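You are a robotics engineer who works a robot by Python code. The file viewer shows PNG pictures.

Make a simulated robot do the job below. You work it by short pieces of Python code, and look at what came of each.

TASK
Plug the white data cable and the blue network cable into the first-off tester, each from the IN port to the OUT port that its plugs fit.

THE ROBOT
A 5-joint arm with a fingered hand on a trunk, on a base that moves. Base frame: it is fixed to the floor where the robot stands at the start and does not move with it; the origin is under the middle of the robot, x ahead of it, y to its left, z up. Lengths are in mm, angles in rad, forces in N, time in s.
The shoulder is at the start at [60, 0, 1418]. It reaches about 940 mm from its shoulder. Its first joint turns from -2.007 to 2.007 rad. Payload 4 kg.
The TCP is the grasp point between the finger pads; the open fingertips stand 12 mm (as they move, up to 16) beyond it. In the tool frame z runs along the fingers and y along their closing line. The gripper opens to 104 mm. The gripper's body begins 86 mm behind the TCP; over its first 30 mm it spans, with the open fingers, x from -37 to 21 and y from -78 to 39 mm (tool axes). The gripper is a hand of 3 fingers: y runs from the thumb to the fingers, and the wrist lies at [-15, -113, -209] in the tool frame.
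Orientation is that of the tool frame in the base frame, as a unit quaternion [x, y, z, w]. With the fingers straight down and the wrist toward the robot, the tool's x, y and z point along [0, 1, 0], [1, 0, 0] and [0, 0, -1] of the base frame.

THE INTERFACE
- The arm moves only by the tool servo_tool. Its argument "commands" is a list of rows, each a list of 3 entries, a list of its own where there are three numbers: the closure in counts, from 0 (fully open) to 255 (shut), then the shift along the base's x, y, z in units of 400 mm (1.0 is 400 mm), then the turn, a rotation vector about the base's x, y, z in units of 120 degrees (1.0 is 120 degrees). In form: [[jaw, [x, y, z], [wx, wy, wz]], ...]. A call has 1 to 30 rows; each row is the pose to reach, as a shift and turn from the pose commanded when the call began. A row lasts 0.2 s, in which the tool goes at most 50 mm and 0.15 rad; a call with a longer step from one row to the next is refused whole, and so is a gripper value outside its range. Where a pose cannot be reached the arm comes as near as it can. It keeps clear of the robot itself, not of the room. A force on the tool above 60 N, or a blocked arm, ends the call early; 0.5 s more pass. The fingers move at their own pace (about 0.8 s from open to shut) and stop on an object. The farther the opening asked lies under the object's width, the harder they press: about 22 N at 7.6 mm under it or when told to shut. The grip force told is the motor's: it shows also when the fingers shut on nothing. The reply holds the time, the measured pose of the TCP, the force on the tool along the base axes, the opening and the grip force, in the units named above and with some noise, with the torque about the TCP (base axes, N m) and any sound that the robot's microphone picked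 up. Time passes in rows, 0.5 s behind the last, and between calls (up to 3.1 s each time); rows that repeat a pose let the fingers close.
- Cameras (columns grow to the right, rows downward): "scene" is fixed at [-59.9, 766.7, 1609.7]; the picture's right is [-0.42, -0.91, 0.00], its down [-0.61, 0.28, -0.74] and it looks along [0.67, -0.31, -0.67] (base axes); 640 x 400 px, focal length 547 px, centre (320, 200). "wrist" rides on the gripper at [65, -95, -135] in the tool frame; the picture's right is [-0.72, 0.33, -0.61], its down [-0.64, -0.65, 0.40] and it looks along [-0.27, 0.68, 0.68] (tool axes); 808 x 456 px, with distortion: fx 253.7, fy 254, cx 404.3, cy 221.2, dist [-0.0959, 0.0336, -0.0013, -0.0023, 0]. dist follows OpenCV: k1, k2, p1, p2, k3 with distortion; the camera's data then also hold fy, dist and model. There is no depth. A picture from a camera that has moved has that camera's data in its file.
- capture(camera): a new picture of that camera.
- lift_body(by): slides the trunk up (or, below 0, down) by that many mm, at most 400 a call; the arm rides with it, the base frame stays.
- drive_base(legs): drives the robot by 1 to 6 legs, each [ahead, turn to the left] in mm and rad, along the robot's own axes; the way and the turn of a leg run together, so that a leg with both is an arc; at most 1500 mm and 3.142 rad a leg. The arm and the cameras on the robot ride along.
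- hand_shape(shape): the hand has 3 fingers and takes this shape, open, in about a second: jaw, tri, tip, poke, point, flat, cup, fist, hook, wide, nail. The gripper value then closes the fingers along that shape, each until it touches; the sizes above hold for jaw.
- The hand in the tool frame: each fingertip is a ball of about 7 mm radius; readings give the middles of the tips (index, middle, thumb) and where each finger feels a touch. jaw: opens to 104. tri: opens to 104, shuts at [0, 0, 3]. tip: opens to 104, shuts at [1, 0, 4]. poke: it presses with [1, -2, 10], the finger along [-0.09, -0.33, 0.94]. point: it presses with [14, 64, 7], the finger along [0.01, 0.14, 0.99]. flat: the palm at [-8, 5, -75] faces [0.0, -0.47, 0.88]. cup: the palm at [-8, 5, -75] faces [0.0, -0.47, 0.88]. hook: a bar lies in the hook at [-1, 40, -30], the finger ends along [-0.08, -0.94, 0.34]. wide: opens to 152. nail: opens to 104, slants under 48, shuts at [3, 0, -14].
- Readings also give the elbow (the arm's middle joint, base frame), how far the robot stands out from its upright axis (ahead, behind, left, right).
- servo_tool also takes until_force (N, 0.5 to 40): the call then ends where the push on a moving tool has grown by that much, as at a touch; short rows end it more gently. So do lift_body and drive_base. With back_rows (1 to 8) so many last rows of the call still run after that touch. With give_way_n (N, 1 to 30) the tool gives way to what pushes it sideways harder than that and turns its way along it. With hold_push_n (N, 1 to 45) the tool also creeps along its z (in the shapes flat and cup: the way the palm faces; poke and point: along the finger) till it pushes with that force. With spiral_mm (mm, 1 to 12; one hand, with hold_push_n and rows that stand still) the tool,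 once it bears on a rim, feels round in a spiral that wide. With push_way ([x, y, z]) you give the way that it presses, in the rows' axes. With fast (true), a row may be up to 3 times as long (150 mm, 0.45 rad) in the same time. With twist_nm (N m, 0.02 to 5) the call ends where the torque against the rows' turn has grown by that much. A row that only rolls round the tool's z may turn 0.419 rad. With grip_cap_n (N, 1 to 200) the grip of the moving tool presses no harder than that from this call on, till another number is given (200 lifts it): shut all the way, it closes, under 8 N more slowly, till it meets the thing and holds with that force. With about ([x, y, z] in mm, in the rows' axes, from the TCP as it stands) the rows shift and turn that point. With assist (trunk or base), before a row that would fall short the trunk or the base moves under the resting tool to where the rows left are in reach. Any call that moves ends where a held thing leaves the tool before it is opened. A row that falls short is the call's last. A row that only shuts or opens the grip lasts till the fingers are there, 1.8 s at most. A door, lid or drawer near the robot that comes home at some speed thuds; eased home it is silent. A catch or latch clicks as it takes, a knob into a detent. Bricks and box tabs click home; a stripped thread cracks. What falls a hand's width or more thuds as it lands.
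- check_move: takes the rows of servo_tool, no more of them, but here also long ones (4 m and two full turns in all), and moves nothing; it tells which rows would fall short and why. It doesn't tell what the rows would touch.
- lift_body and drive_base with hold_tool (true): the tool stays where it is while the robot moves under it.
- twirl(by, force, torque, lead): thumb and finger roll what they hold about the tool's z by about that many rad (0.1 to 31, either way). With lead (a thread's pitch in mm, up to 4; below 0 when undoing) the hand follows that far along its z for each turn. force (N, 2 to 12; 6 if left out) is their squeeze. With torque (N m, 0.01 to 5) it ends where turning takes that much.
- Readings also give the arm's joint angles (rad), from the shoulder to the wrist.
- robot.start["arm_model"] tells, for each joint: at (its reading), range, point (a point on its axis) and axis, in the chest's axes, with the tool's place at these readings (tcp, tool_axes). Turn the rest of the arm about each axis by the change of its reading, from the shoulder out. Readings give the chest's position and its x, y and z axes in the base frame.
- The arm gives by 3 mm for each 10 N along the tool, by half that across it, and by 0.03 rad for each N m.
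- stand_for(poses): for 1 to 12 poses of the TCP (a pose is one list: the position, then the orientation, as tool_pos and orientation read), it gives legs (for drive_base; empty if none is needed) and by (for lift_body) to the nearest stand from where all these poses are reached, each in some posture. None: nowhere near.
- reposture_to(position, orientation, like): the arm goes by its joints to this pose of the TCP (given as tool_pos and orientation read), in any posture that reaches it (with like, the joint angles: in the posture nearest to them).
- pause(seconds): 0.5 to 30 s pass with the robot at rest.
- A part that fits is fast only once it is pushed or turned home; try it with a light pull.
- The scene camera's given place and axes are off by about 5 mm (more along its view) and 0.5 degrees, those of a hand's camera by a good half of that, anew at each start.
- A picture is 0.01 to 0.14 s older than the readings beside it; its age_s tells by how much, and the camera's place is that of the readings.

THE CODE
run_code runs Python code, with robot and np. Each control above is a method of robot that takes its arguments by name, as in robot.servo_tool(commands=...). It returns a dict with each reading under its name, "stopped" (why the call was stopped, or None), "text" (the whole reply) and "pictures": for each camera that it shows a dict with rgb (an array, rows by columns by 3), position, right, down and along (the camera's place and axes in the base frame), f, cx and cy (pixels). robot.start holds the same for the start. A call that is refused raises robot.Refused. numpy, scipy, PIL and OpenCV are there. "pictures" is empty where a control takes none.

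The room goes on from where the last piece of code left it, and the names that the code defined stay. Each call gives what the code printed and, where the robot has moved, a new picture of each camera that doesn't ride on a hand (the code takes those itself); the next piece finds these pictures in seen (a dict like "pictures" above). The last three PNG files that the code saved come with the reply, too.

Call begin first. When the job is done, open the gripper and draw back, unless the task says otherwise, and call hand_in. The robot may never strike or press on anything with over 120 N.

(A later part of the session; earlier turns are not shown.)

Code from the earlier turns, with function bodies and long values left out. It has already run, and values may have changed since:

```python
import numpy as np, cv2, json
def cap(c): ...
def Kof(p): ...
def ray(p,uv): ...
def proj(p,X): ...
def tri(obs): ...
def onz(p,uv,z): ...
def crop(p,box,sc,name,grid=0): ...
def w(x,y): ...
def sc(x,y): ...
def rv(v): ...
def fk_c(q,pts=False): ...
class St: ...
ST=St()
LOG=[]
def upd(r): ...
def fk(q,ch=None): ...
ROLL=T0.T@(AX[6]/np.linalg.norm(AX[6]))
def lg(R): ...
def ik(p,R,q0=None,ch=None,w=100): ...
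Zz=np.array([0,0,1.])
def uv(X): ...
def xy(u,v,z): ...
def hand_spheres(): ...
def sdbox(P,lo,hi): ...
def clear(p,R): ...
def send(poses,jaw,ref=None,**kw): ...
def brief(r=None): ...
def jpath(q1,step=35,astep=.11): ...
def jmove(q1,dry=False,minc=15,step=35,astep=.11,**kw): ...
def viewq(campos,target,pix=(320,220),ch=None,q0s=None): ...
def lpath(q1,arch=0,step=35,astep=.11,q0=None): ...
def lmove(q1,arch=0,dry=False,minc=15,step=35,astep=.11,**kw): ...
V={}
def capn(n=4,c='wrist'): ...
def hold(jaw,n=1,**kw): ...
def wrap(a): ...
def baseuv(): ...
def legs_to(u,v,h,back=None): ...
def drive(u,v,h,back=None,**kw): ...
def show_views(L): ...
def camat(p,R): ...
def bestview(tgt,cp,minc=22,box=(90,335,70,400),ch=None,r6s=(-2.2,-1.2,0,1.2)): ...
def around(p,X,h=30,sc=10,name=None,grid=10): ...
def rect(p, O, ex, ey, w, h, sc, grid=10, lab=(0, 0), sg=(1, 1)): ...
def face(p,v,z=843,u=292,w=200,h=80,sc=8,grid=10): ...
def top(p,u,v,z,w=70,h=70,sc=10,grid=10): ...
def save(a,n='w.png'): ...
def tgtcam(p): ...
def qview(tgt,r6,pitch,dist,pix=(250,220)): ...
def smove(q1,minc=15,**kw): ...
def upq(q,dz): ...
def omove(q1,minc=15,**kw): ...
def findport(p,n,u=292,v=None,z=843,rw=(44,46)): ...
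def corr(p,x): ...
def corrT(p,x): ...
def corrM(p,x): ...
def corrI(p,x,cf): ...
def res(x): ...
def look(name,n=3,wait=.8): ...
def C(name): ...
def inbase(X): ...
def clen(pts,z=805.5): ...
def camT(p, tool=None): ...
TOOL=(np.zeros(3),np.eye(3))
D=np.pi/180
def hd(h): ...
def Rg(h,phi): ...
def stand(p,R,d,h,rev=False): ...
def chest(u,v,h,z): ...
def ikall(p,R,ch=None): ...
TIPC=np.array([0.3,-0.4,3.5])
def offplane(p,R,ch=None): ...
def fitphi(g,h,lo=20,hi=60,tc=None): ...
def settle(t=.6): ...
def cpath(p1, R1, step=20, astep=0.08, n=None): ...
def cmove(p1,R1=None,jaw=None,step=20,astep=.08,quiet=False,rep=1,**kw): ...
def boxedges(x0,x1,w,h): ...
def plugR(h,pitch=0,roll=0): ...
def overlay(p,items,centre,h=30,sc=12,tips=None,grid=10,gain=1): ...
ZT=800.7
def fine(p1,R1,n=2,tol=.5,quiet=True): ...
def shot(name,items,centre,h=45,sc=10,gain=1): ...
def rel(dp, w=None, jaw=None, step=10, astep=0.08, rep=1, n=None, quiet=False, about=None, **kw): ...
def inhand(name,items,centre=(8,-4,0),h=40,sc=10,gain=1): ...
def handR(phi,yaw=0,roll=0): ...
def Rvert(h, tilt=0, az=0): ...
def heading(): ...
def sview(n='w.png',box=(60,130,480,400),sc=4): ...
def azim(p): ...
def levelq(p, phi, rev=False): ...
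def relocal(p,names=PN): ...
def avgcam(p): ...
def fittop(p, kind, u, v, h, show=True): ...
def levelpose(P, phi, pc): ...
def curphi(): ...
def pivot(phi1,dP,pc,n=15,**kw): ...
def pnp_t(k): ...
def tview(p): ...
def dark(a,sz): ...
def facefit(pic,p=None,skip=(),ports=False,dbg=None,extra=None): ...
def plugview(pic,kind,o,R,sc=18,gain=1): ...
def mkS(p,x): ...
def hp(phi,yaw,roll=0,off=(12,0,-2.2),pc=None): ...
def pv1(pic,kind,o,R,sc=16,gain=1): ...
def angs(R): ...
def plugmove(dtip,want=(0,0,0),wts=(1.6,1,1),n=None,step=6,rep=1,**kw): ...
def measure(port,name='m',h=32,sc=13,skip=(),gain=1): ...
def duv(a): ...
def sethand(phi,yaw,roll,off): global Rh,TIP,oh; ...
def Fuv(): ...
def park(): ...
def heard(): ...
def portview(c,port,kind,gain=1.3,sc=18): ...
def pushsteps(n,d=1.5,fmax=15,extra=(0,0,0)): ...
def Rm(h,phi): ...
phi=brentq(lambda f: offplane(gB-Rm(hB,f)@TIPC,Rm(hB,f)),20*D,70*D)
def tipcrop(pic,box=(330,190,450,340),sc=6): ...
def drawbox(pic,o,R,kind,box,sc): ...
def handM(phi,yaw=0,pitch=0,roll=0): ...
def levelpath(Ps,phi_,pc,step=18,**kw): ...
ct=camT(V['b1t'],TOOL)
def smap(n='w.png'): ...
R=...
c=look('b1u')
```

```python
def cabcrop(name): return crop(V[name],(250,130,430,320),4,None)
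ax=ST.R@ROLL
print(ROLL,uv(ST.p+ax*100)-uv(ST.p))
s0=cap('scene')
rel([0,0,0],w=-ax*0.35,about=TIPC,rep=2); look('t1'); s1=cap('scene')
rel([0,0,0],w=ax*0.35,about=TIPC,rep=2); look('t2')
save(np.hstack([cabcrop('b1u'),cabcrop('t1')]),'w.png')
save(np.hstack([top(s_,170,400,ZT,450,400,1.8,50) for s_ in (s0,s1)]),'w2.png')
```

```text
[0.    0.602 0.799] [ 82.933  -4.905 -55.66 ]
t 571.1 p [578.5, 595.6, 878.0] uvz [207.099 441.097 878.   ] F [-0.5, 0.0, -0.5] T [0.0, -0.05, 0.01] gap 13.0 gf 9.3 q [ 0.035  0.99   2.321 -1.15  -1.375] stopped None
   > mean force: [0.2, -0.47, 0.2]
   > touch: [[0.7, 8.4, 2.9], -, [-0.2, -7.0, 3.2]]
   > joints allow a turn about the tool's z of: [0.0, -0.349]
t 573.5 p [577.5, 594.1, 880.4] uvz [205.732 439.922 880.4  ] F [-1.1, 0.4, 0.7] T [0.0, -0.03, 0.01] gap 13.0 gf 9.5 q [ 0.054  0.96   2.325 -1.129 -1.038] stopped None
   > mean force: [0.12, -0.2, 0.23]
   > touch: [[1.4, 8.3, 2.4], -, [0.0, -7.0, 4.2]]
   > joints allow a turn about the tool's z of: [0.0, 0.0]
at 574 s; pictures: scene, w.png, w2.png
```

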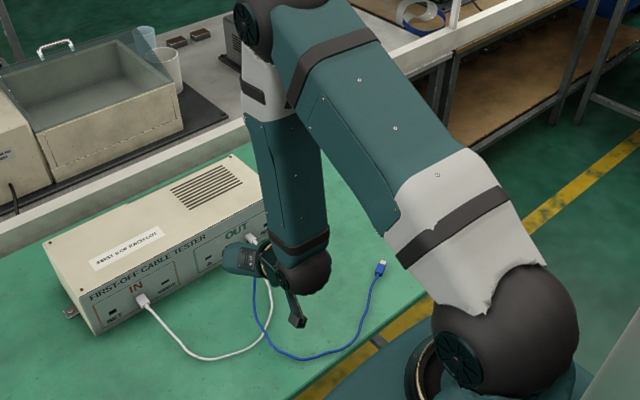

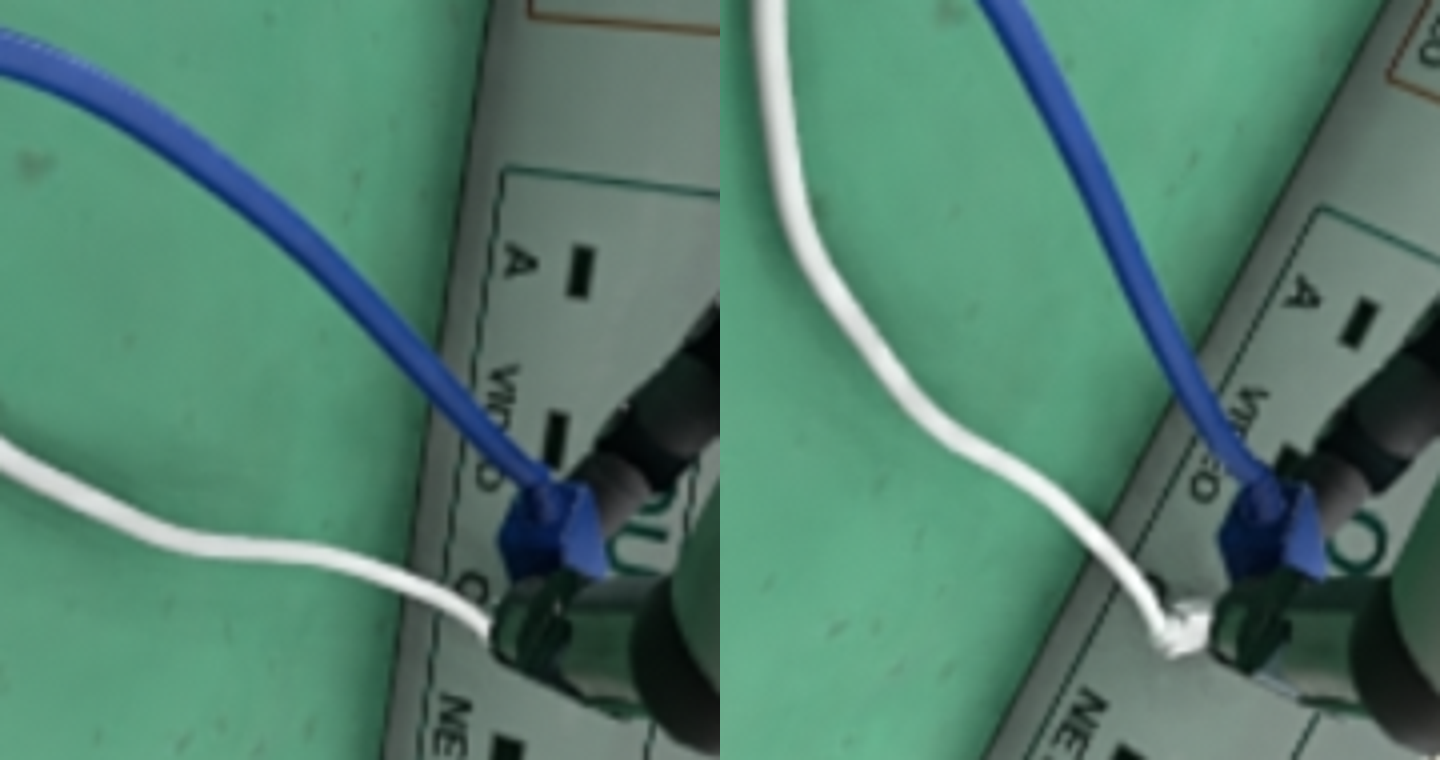

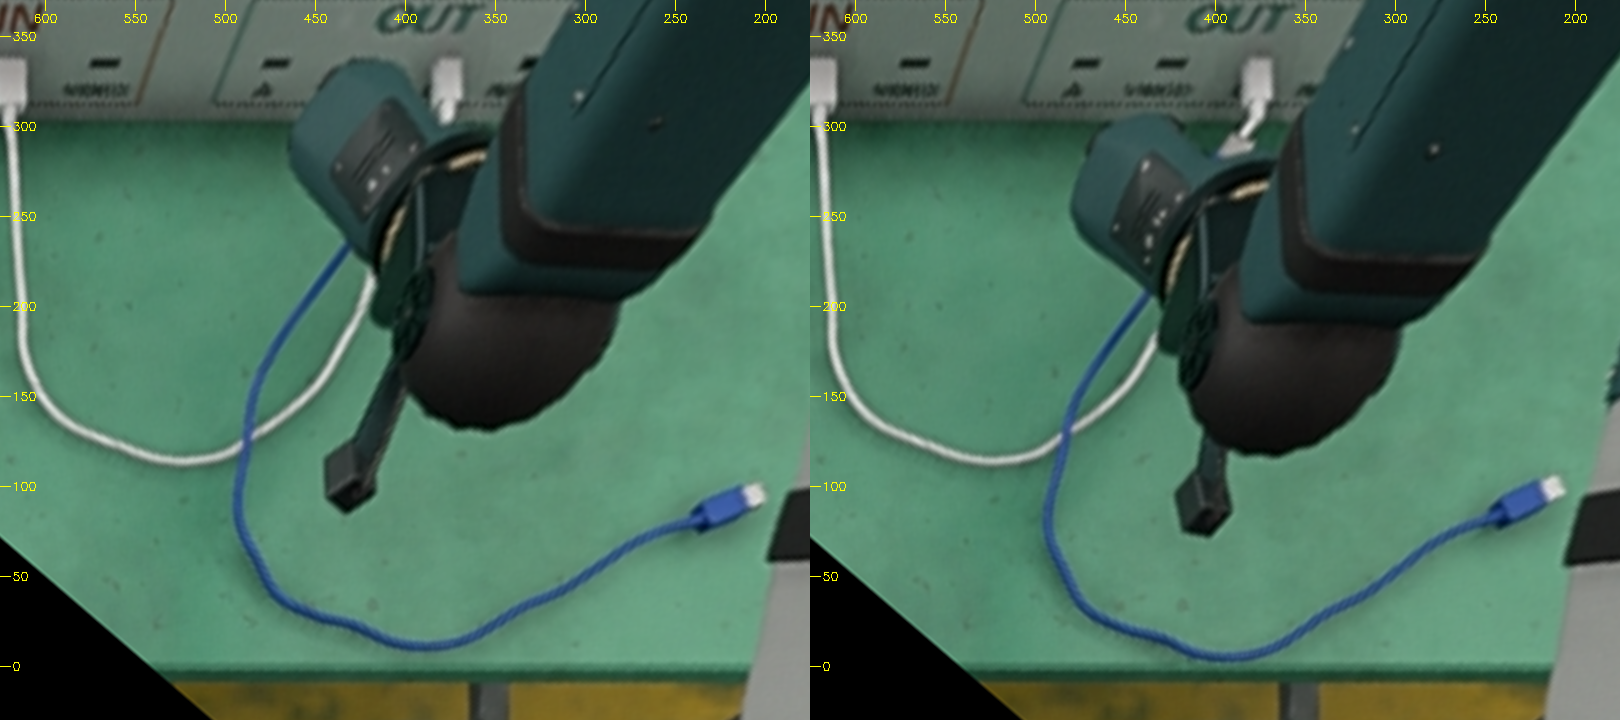

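```python
levelpath([xy(215,500,865),xy(220,545,850),xy(220,545,824)],-45.3*D,TIPC,step=12)
c=look('b1v',n=1,wait=.5); save(c['rgb'],'raw.png'); smap()
```

```text
t 577.4 p [561.6, 699.0, 824.2] uvz [218.704 545.224 824.2  ] F [-1.6, -0.7, -0.2] T [0.0, 0.02, 0.0] gap 14.0 gf 9.8 q [-0.168  1.126  2.18  -1.133 -1.033] stopped None
   > touch: [[-0.2, 7.5, 3.2], -, [0.0, -7.7, 3.2]]
   > joints allow a turn about the tool's z of: [0.0, 0.0]
   heading 142.68969321187586 pinch [220.248 543.515 821.518]
at 578 s; pictures: scene, raw.png, w.png
```

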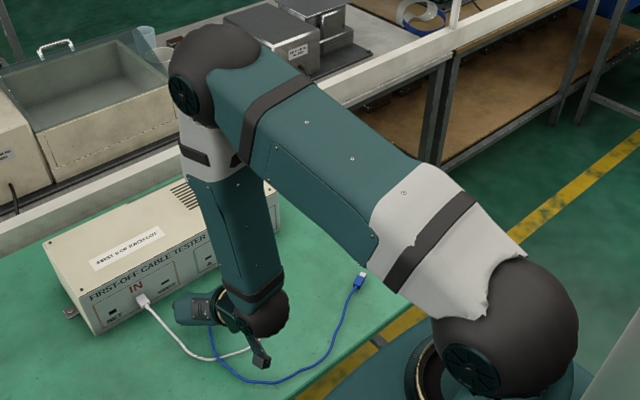

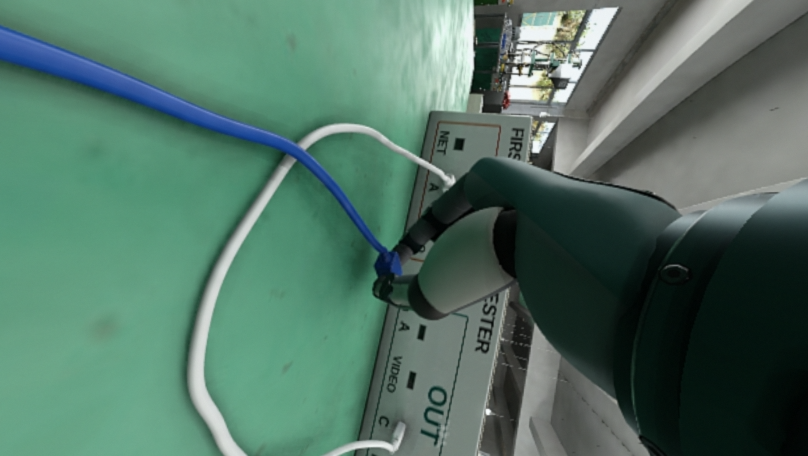

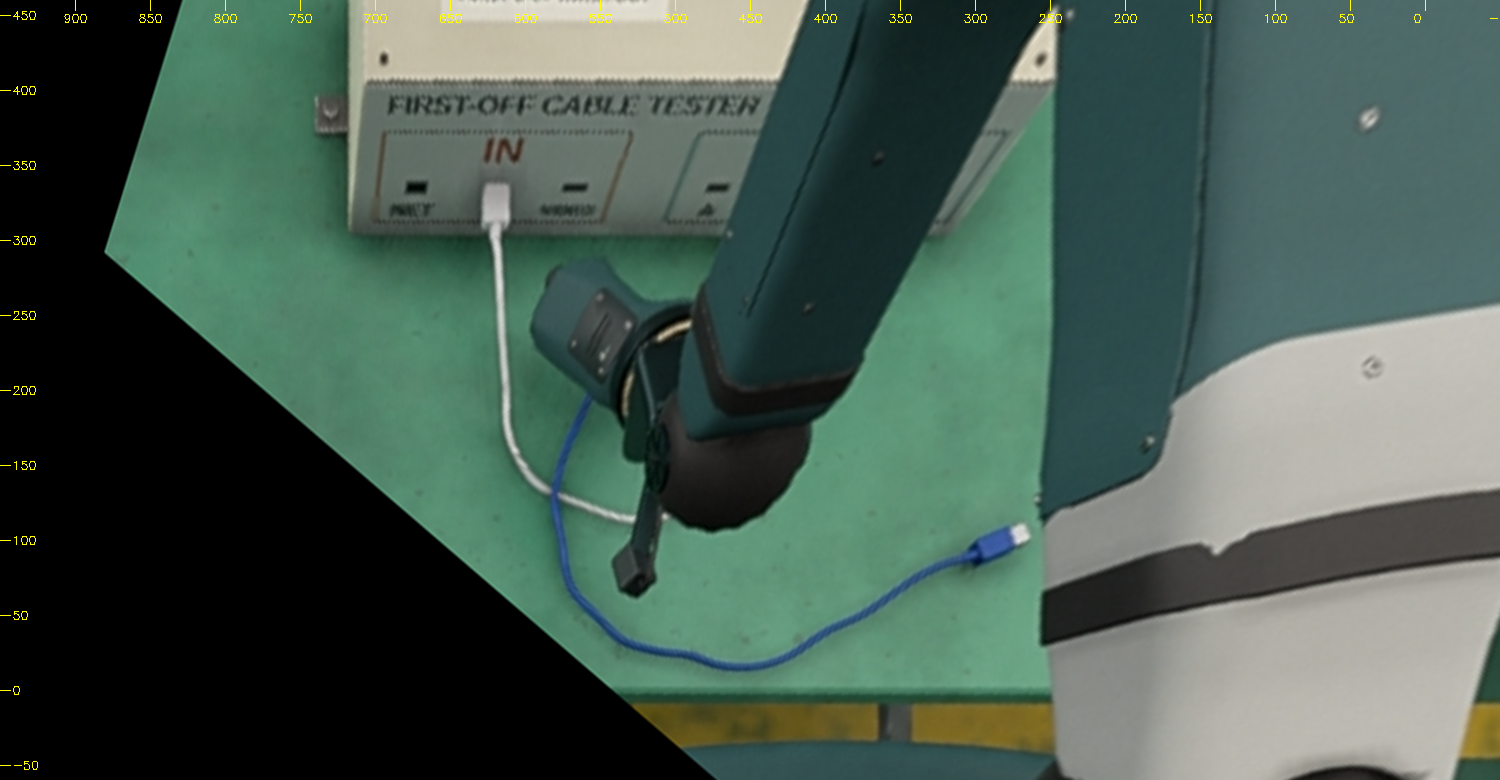

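```python
rel(-Zz*18,about=TIPC,step=1.2,until_force=2.5)
hold(255,3,grip_cap_n=3); brief()
hold(200,2); brief()
look('b1w',n=1,wait=.5)
rel(Zz*60,about=TIPC,step=8,jaw=190)
c=look('b1x',n=1,wait=.5); save(np.hstack([cabcrop('b1w'),crop(c,(200,130,380,320),4,None)]),'w.png')
```

```text
t 581.5 p [560.5, 700.2, 811.3] uvz [217.968 546.677 811.3  ] F [1.4, -0.2, 2.0] T [0.03, -0.02, -0.01] gap 13.7 gf 12.9 q [-0.171  1.169  2.152 -1.148 -1.031] stopped stopped in row 15: the force on the tool changed by as much as was asked; the commanded pose now lies on the row's line, as far along as the tool got
   > touch: [[1.4, 7.1, 3.6], -, [0.5, -7.8, 3.2]]
   > joints allow a turn about the tool's z of: [0.0, 0.0]
   > stopped in row 15: the force on the tool changed by as much as was asked; the commanded pose now lies on the row's line, as far along as the tool got
t 582.4 p [560.1, 700.1, 811.2] uvz [217.556 546.688 811.2  ] F [-0.3, -0.7, 1.9] T [0.02, -0.01, 0.02] gap 13.6 gf 3.4 q [-0.171  1.169  2.152 -1.148 -1.031] stopped None
   > mean force: [-0.07, -0.15, 1.5]
   > touch: [[1.5, 9.6, 6.5], -, [0.0, -6.8, 3.4]]
   > joints allow a turn about the tool's z of: [0.0, 0.0]
t 583.9 p [560.3, 700.2, 811.0] uvz [217.775 546.73  811.   ] F [0.5, 0.4, -0.7] T [0.0, -0.05, -0.01] gap 23.3 gf 0.0 q [-0.171  1.169  2.152 -1.147 -1.031] stopped None
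   > mean force: [-0.31, -0.34, 0.82]
   > joints allow a turn about the tool's z of: [0.0, 0.0]
t 586.5 p [561.9, 699.7, 870.1] uvz [219.181 545.818 870.1  ] F [-0.1, -0.6, -0.6] T [-0.02, 0.02, -0.05] gap 28.0 gf 0.2 q [-0.169  0.977  2.272 -1.077 -1.031] stopped None
   > joints allow a turn about the tool's z of: [0.0, 0.0]
at 587 s; pictures: scene, w.png
```

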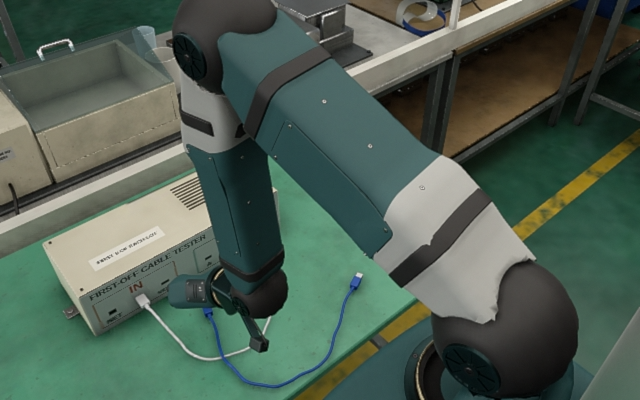

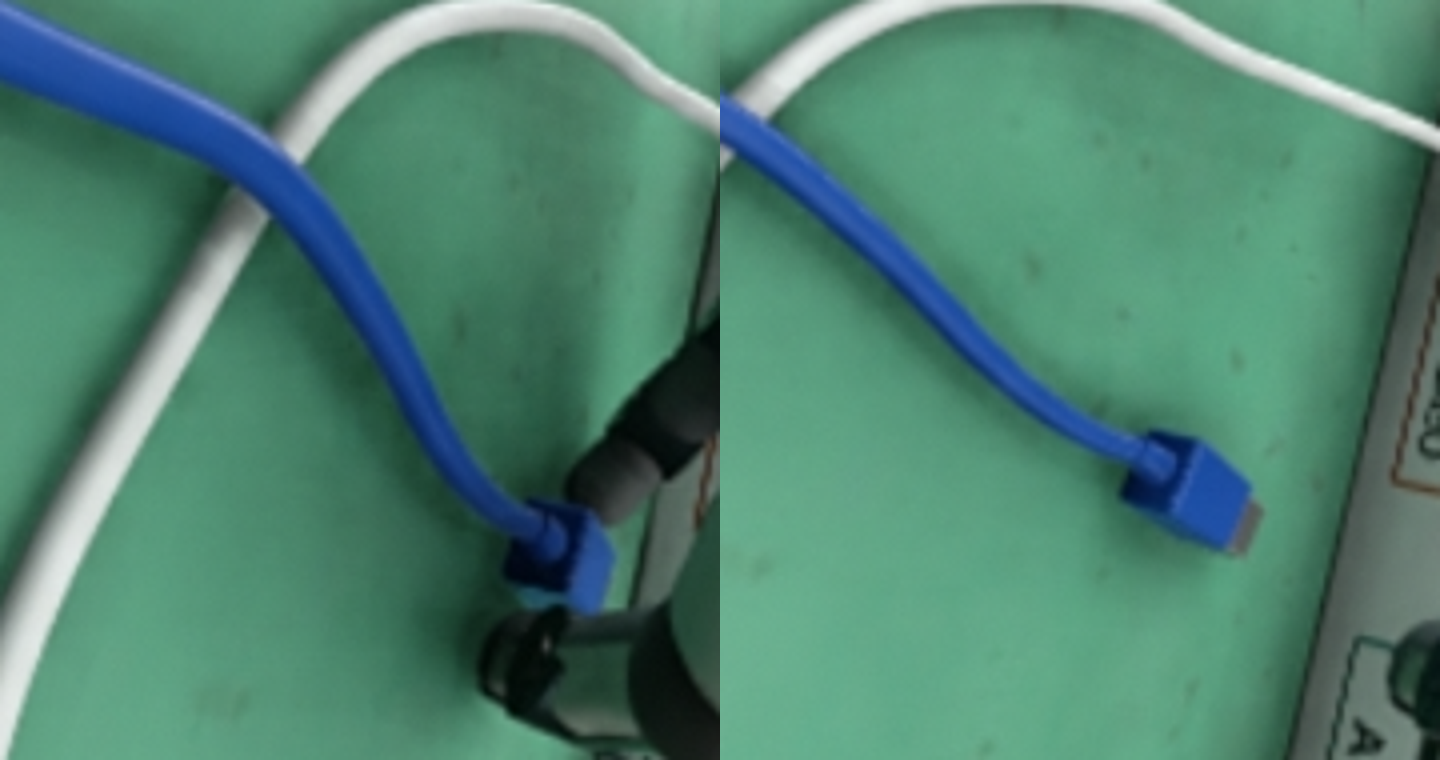

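```python
park(); smap()
print(baseuv(), ST.r['stands out'])
print([l for t in LOG for l in t.split('\n') if 'bump' in l or 'crawl' in l][:10])
```

```text
rows 15 min clear [206.753 107.639] err 0.0
t 592.2 p [568.5, 765.0, 1059.6] uvz [ 243.143  606.92  1059.6  ] F [0.0, 0.3, 0.7] T [0.01, 0.02, -0.02] gap 28.0 gf 0.0 q [-0.171  0.354  2.248 -0.204  0.606] stopped None
   > joints allow a turn about the tool's z of: [0.0, 0.0]
rows 3 min clear [249.099 137.238]
t 593.5 p [604.4, 686.6, 1060.6] uvz [ 256.575  521.744 1060.6  ] F [0.4, -0.6, -0.1] T [-0.01, 0.0, 0.01] gap 28.0 gf 0.1 q [-0.003  0.358  2.241 -0.199  0.6  ] stopped None
   > joints allow a turn about the tool's z of: [0.0, 0.0]
[-314.558  492.137   -0.004] [614.0, 286.0, 326.0, 326.0]
[]
at 593 s; pictures: scene, w.png
```

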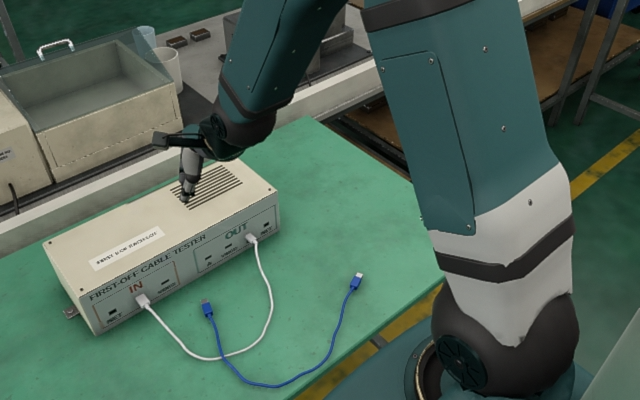

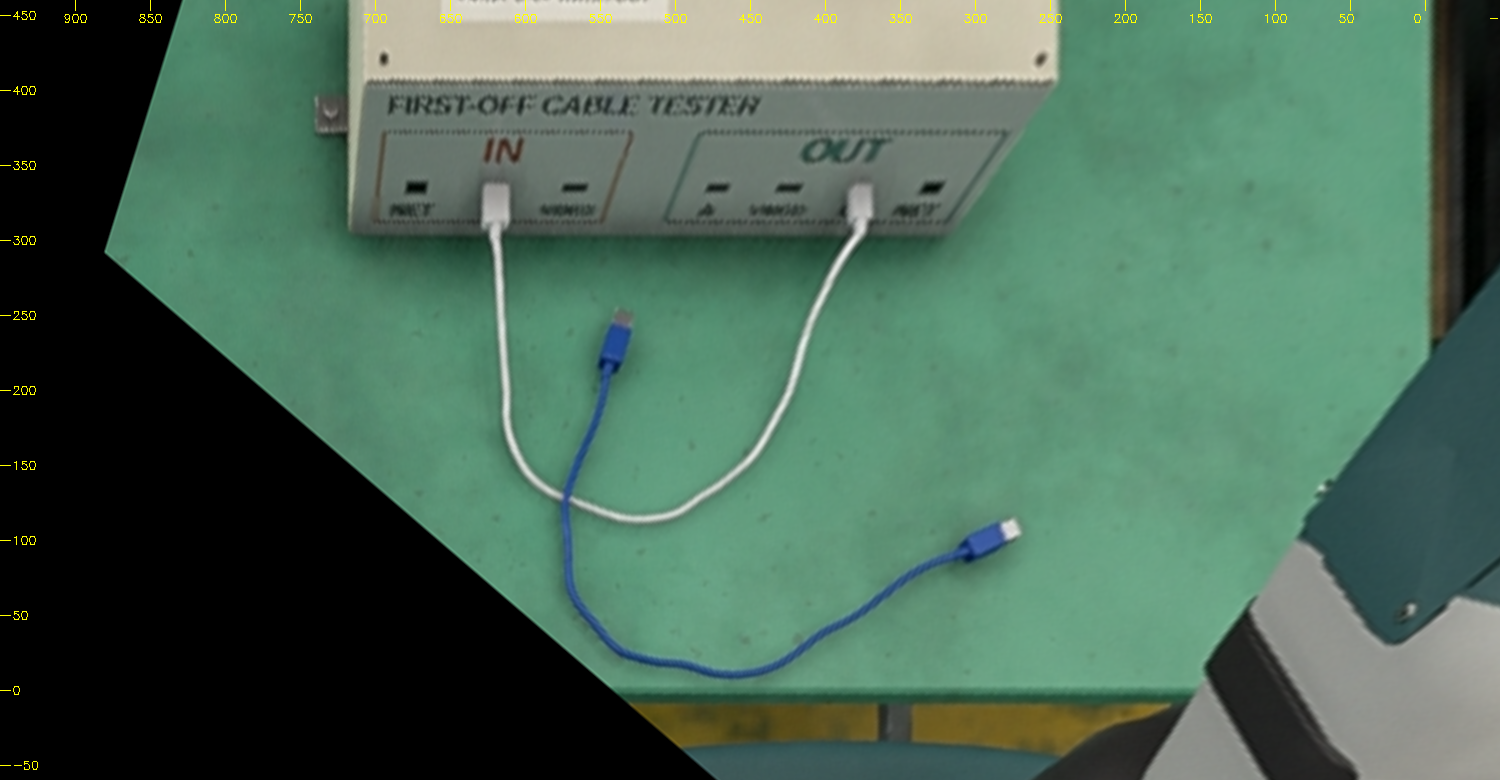

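```python
drive(-465,492,0,back=True)
drive(-465,-190,0,back=True)
drive(-307,-190,0,back=False)
c=look('r0',n=1); save(c['rgb'],'raw.png')
```

```text
legs [[0.0, 0.004913031928915235], [-150.4416566124417, 0.0]]
t 595.4 p [461.6, 650.3, 1059.0] uvz [ 109.276  525.29  1059.   ] F [0.7, -0.4, -0.4] T [0.02, -0.03, -0.05] gap 28.0 gf 0.0 q [-0.003  0.358  2.239 -0.199  0.599] stopped None
base [-461.572  493.735    0.002] [614.0, 286.0, 326.0, 326.0]
legs [[0.0, 1.5637830360721345], [-683.7431910852245, 0.0], [0.0, -1.5657830360721345]]
t 606.9 p [644.5, -29.7, 1060.2] uvz [ 102.06  -178.841 1060.2  ] F [0.9, 0.2, 0.3] T [0.02, 0.0, -0.04] gap 28.0 gf 0.0 q [-0.003  0.36   2.239 -0.201  0.6  ] stopped None
base [-471.797 -205.192   -0.012] [615.0, 286.0, 326.0, 326.0]
legs [[0.0, 0.10392940069095502], [165.4954678557298, 0.0], [0.0, -0.09192940069095501]]
t 609.6 p [793.2, 38.7, 1058.7] uvz [ 263.696 -153.067 1058.7  ] F [-0.2, -0.8, -0.1] T [0.02, 0.01, 0.03] gap 28.0 gf 0.0 q [-0.005  0.36   2.239 -0.201  0.6  ] stopped None
base [-305.94  -190.673    0.003] [615.0, 286.0, 326.0, 326.0]
at 610 s; pictures: scene, raw.png
```

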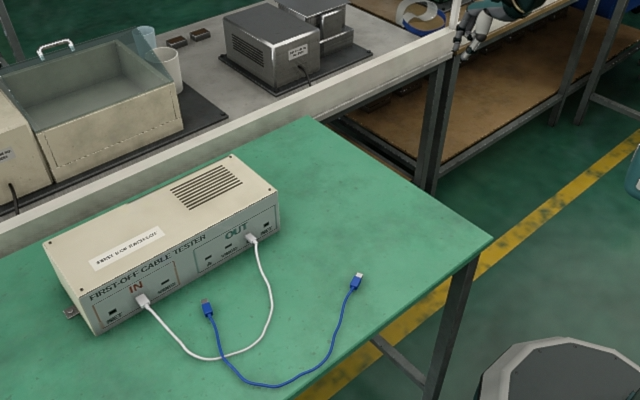

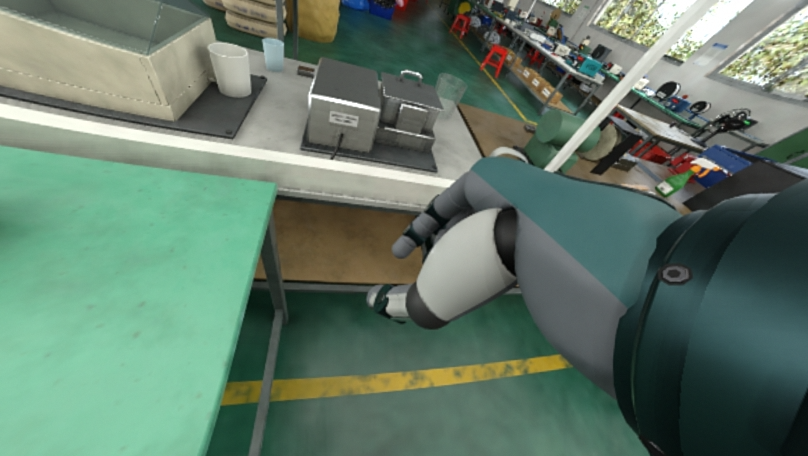

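```python
g2=xy(97,292,809); h2=-63*D
f2=fitphi(g2,h2+np.pi,-10,60); print(f2/D)
p,R,h=levelpose(g2+Zz*60,f2,np.array(TIPC)); q,e,a=ikall(p,R); print(q,e,h/D)
for P,f in (((97,292,809),f2/D),((150,320,809),-10),((205,345,809),-45),((205,345,809),-58)):
    p_,R_,h_=levelpose(xy(*P),f*D,np.array(TIPC)); print(P,f,h_/D-180,ikall(p_,R_)[:2],np.round(clear(p_,R_)))
jmove(np.r_[q[0],ST.q[1:]])
lmove(q)
c=look('b2a'); save(c['rgb'],'raw.png')
o2,h2=fittop(c,'N',102,282,h2)
save(top(c,100,290,ZT+12,70,70,10),'w.png')
```

```text
19.741080350887184
[-0.888  0.978  1.828 -0.385  0.537] 7.200783665807983e-05 117.0003770806131
(97, 292, 809) 19.741080350887184 -63.0 (array([-0.888,  1.14 ,  1.732, -0.45 ,  0.537]), np.float64(0.00011649954646771411)) [ -0. 119.]
(150, 320, 809) -10 -25.465118550781284 (array([-0.895,  1.205,  1.437, -0.166, -0.285]), np.float64(8.141282928164779e-05)) [ -0. 100.]
(205, 345, 809) -45 4.819180898162983 (array([-0.897,  1.324,  1.375, -0.528, -1.029]), np.float64(0.00038830909290273643)) [ 0. 76.]
(205, 345, 809) -58 10.465965759824684 (array([-0.905,  1.383,  1.407, -0.782, -1.211]), np.float64(0.0006052284003741964)) [-1. 74.]
rows 14 min clear [248.627 238.532]
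t 613.7 p [480.3, 349.1, 1062.4] uvz [  46.074  230.203 1062.4  ] F [0.5, 0.1, 0.4] T [0.01, -0.01, -0.01] gap 28.0 gf 0.1 q [-0.892  0.353  2.243 -0.199  0.6  ] stopped None
   > joints allow a turn about the tool's z of: [0.0, 0.0]
rows 6 min clear [ 59.806 119.211] err 0.0
t 615.8 p [516.2, 423.7, 870.5] uvz [100.758 292.361 870.5  ] F [0.1, 0.1, 0.3] T [0.0, -0.01, -0.02] gap 28.0 gf 0.0 q [-0.885  0.984  1.817 -0.379  0.539] stopped None
   > joints allow a turn about the tool's z of: [0.0, 0.0]
fit N [ 95.855 291.629 806.7  ] -67.2375611341323
at 617 s; pictures: scene, raw.png, w.png
```

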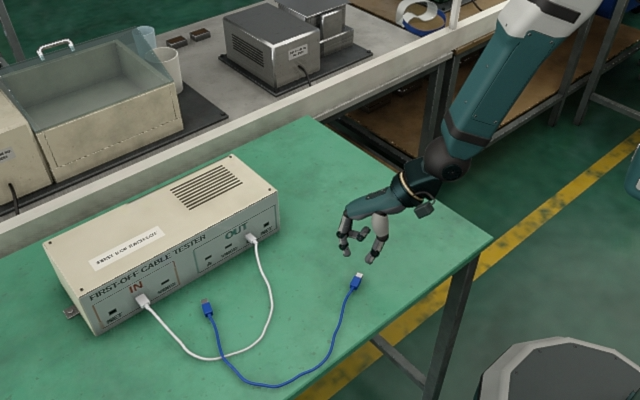

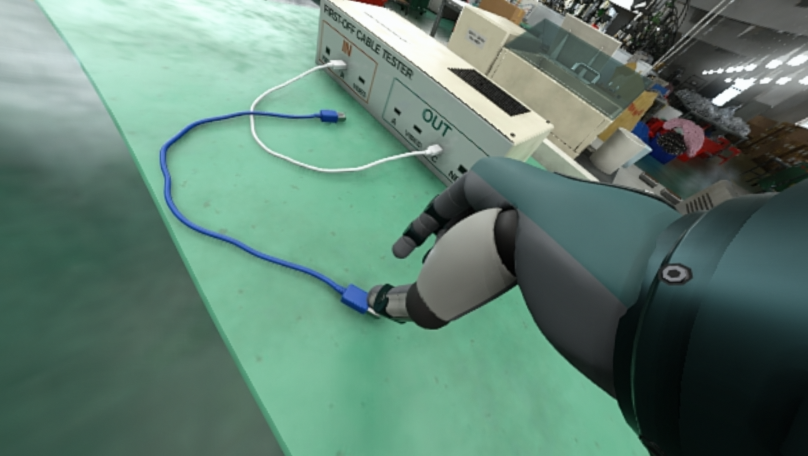

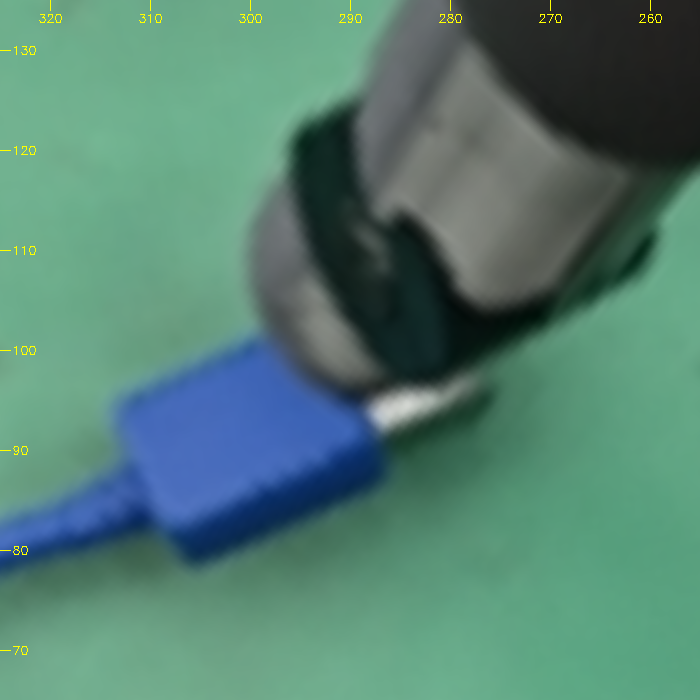

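```python
g2=xy(93.7,300.5,809); h2=-65*D
f2=fitphi(g2,h2+np.pi,-10,60); print(f2/D)
p,R,h=levelpose(g2+Zz*24,f2,np.array(TIPC)); q,e,a=ikall(p,R)
lmove(q,minc=5)
c=look('b2b'); print(uv(ST.p+ST.R@TIPC))
o2,h2=fittop(c,'N',98,290,h2)
save(top(c,95,300,ZT+12,70,70,10),'w.png')
```

```text
22.316287703968296
rows 2 min clear [ 23.8   118.482] err 0.0
t 617.5 p [508.1, 426.8, 835.1] uvz [ 93.794 297.53  835.1  ] F [-0.6, 0.0, -0.2] T [0.02, 0.02, 0.01] gap 28.0 gf 0.0 q [-0.899  1.086  1.77  -0.447  0.595] stopped None
   > joints allow a turn about the tool's z of: [0.0, 0.0]
[ 92.663 298.5   831.968]
fit N [ 98.126 292.716 806.7  ] -59.39953406837168
at 618 s; pictures: scene, w.png
```

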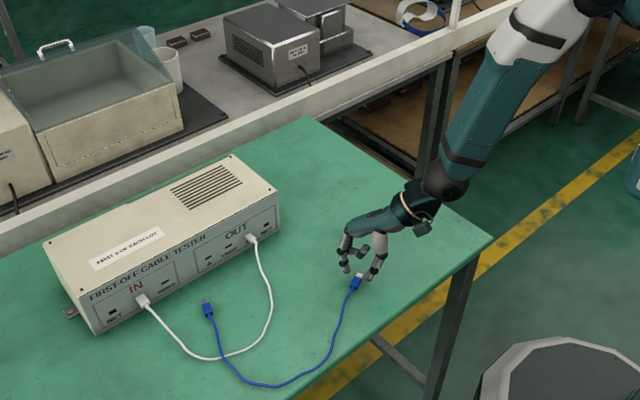

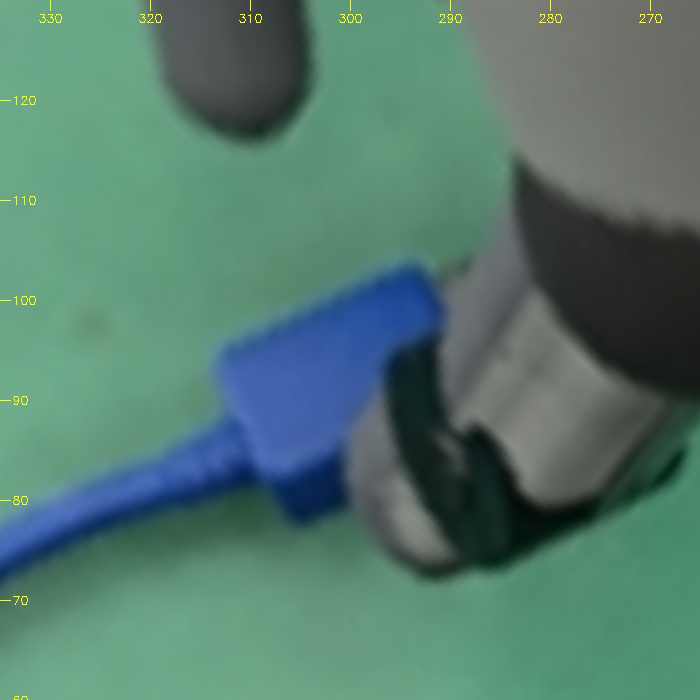

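```python
rel(duv([0.4,1.8,-12]),about=TIPC,step=5,quiet=True)
rel(-Zz*16,about=TIPC,step=1,until_force=2.5)
print(uv(ST.p+ST.R@TIPC),[uv(ST.p+ST.R@np.array(t)) for t in ST.r['fingertips']])
hold(255,5,grip_cap_n=4,hold_push_n=2,push_way=[0,0,-1]); brief(); print(ST.r['fingertips'],uv(ST.p+ST.R@TIPC))
look('b2c',n=2,wait=.5)
PCt=np.array([0.3,0,2.8])
pivot(curphi()-15*D,duv([28,10,0.7]),PCt,n=10)
look('b2d',n=2,wait=.5)
save(np.hstack([tipcrop(V['b2c']),tipcrop(V['b2d'])]),'w2.png'); smap()
```

```text
t 622.3 p [507.0, 428.6, 813.5] uvz [ 93.22 299.56 813.5 ] F [0.3, 0.3, 0.9] T [-0.02, 0.03, 0.01] gap 28.2 gf 0.1 q [-0.902  1.145  1.728 -0.464  0.597] stopped stopped in row 13: the force on the tool changed by as much as was asked; the commanded pose now lies on the row's line, as far along as the tool got
   > touch: [-, -, [-4.3, -23.0, 11.0]]
   > joints allow a turn about the tool's z of: [0.0, 0.0]
   > stopped in row 13: the force on the tool changed by as much as was asked; the commanded pose now lies on the row's line, as far along as the tool got
[ 92.168 300.825 810.371] [array([110.118, 309.411, 809.801]), array([100.598, 274.212, 854.63 ]), array([ 74.612, 291.642, 811.625])]
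t 624.2 p [507.5, 428.4, 813.4] uvz [ 93.648 299.232 813.4  ] F [-1.2, 0.0, 2.4] T [-0.01, -0.03, 0.01] gap 13.2 gf 3.4 q [-0.901  1.147  1.726 -0.463  0.597] stopped None
   > mean force: [-0.12, -0.24, 1.52]
   > touch: [[0.1, 8.8, 4.1], -, [-2.6, -10.9, 7.3]]
   > joints allow a turn about the tool's z of: [0.0, 0.0]
[[0.3, 13.6, 3.9], [-9.4, -3.9, -52.8], [1.1, -13.0, 2.9]] [ 92.589 300.5   810.274]
t 627.3 p [531.3, 446.1, 812.5] uvz [121.338 309.86  812.5  ] F [-0.5, 0.4, 1.4] T [0.0, 0.02, -0.03] gap 10.0 gf 3.1 q [-0.892  1.161  1.571 -0.253  0.204] stopped None
   > touch: [[0.5, 7.4, 4.4], -, [0.5, -7.5, 2.6]]
   > joints allow a turn about the tool's z of: [0.0, 0.0]
   phi 7.158591996515734 heading 132.1423689900742 pinch [120.912 310.352 809.76 ]
at 628 s; pictures: scene, w2.png, w.png
```

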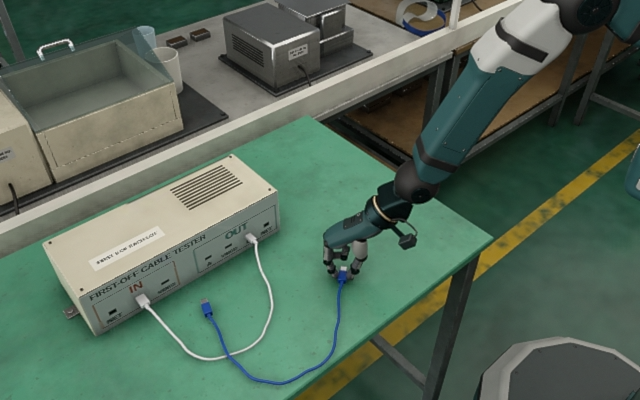

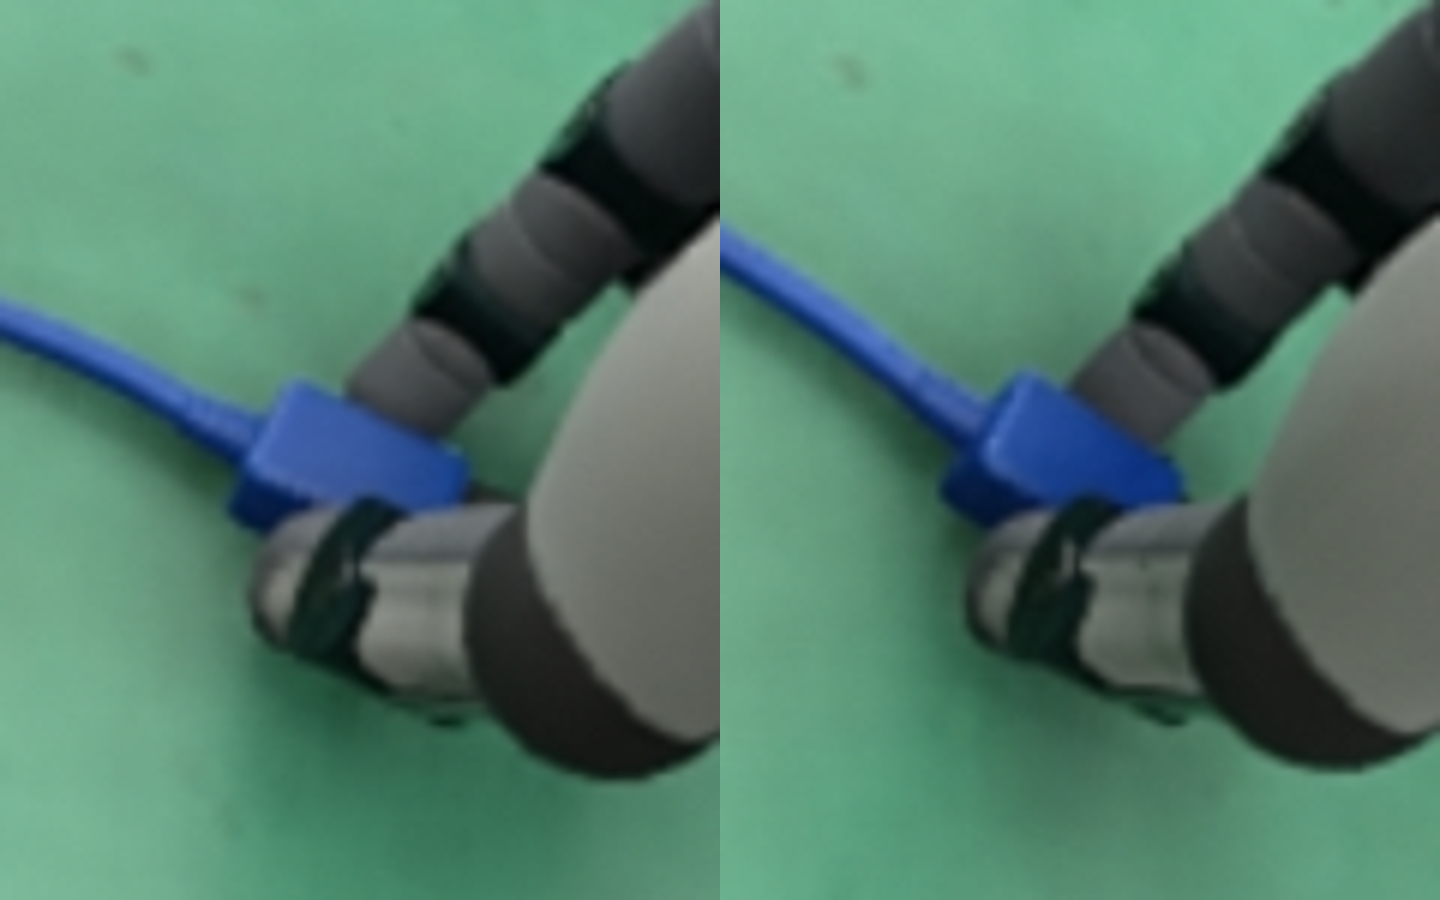

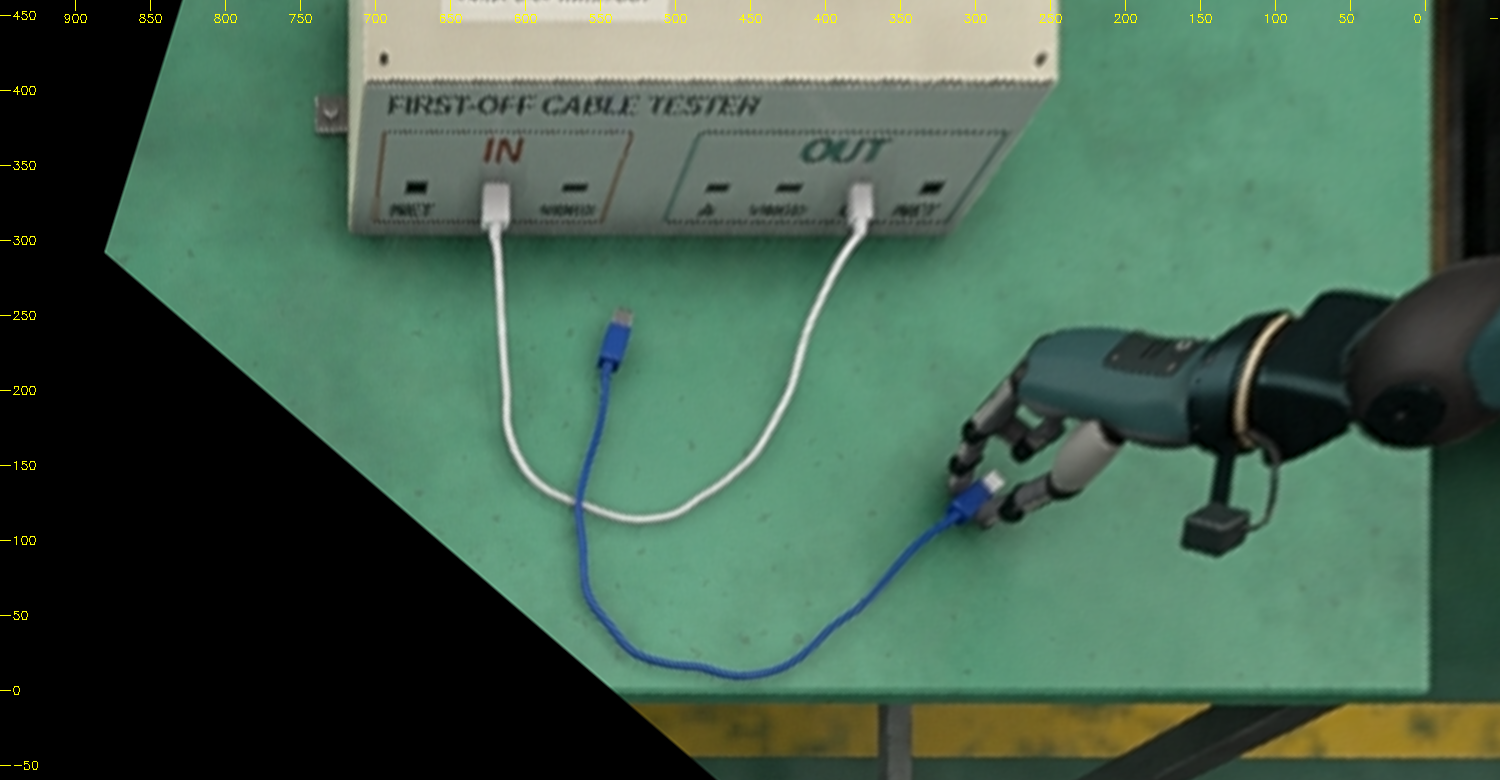

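```python
pivot(-14*D,duv([45,15,0]),PCt,n=14)
look('b2e',n=1,wait=.5)
pivot(-34*D,duv([35,12,0]),PCt,n=14)
look('b2f',n=2,wait=.5)
save(np.hstack([tipcrop(V['b2e']),tipcrop(V['b2f'])]),'w2.png'); smap()
```

```text
t 630.8 p [570.1, 472.2, 813.2] uvz [165.739 324.532 813.2  ] F [-0.8, -0.5, 1.5] T [-0.03, -0.01, -0.02] gap 9.7 gf 2.8 q [-0.888  1.225  1.384 -0.147 -0.393] stopped None
   > touch: [[0.7, 7.8, 4.8], -, [2.6, -10.0, 5.9]]
   > joints allow a turn about the tool's z of: [0.0, 0.0]
   phi -13.927456787281173 heading 158.85589892586555 pinch [166.086 324.384 810.409]
t 634.8 p [599.4, 495.1, 812.9] uvz [200.128 338.684 812.9  ] F [1.1, 0.3, 2.5] T [0.05, -0.02, -0.01] gap 8.5 gf 4.0 q [-0.885  1.286  1.353 -0.346 -0.841] stopped None
   > touch: [[2.1, 10.4, 7.1], -, [0.2, -8.4, 4.3]]
   > joints allow a turn about the tool's z of: [0.0, 0.0]
   phi -34.01011533358035 heading 177.51306026625093 pinch [201.448 338.634 810.413]
at 635 s; pictures: scene, w2.png, w.png
```

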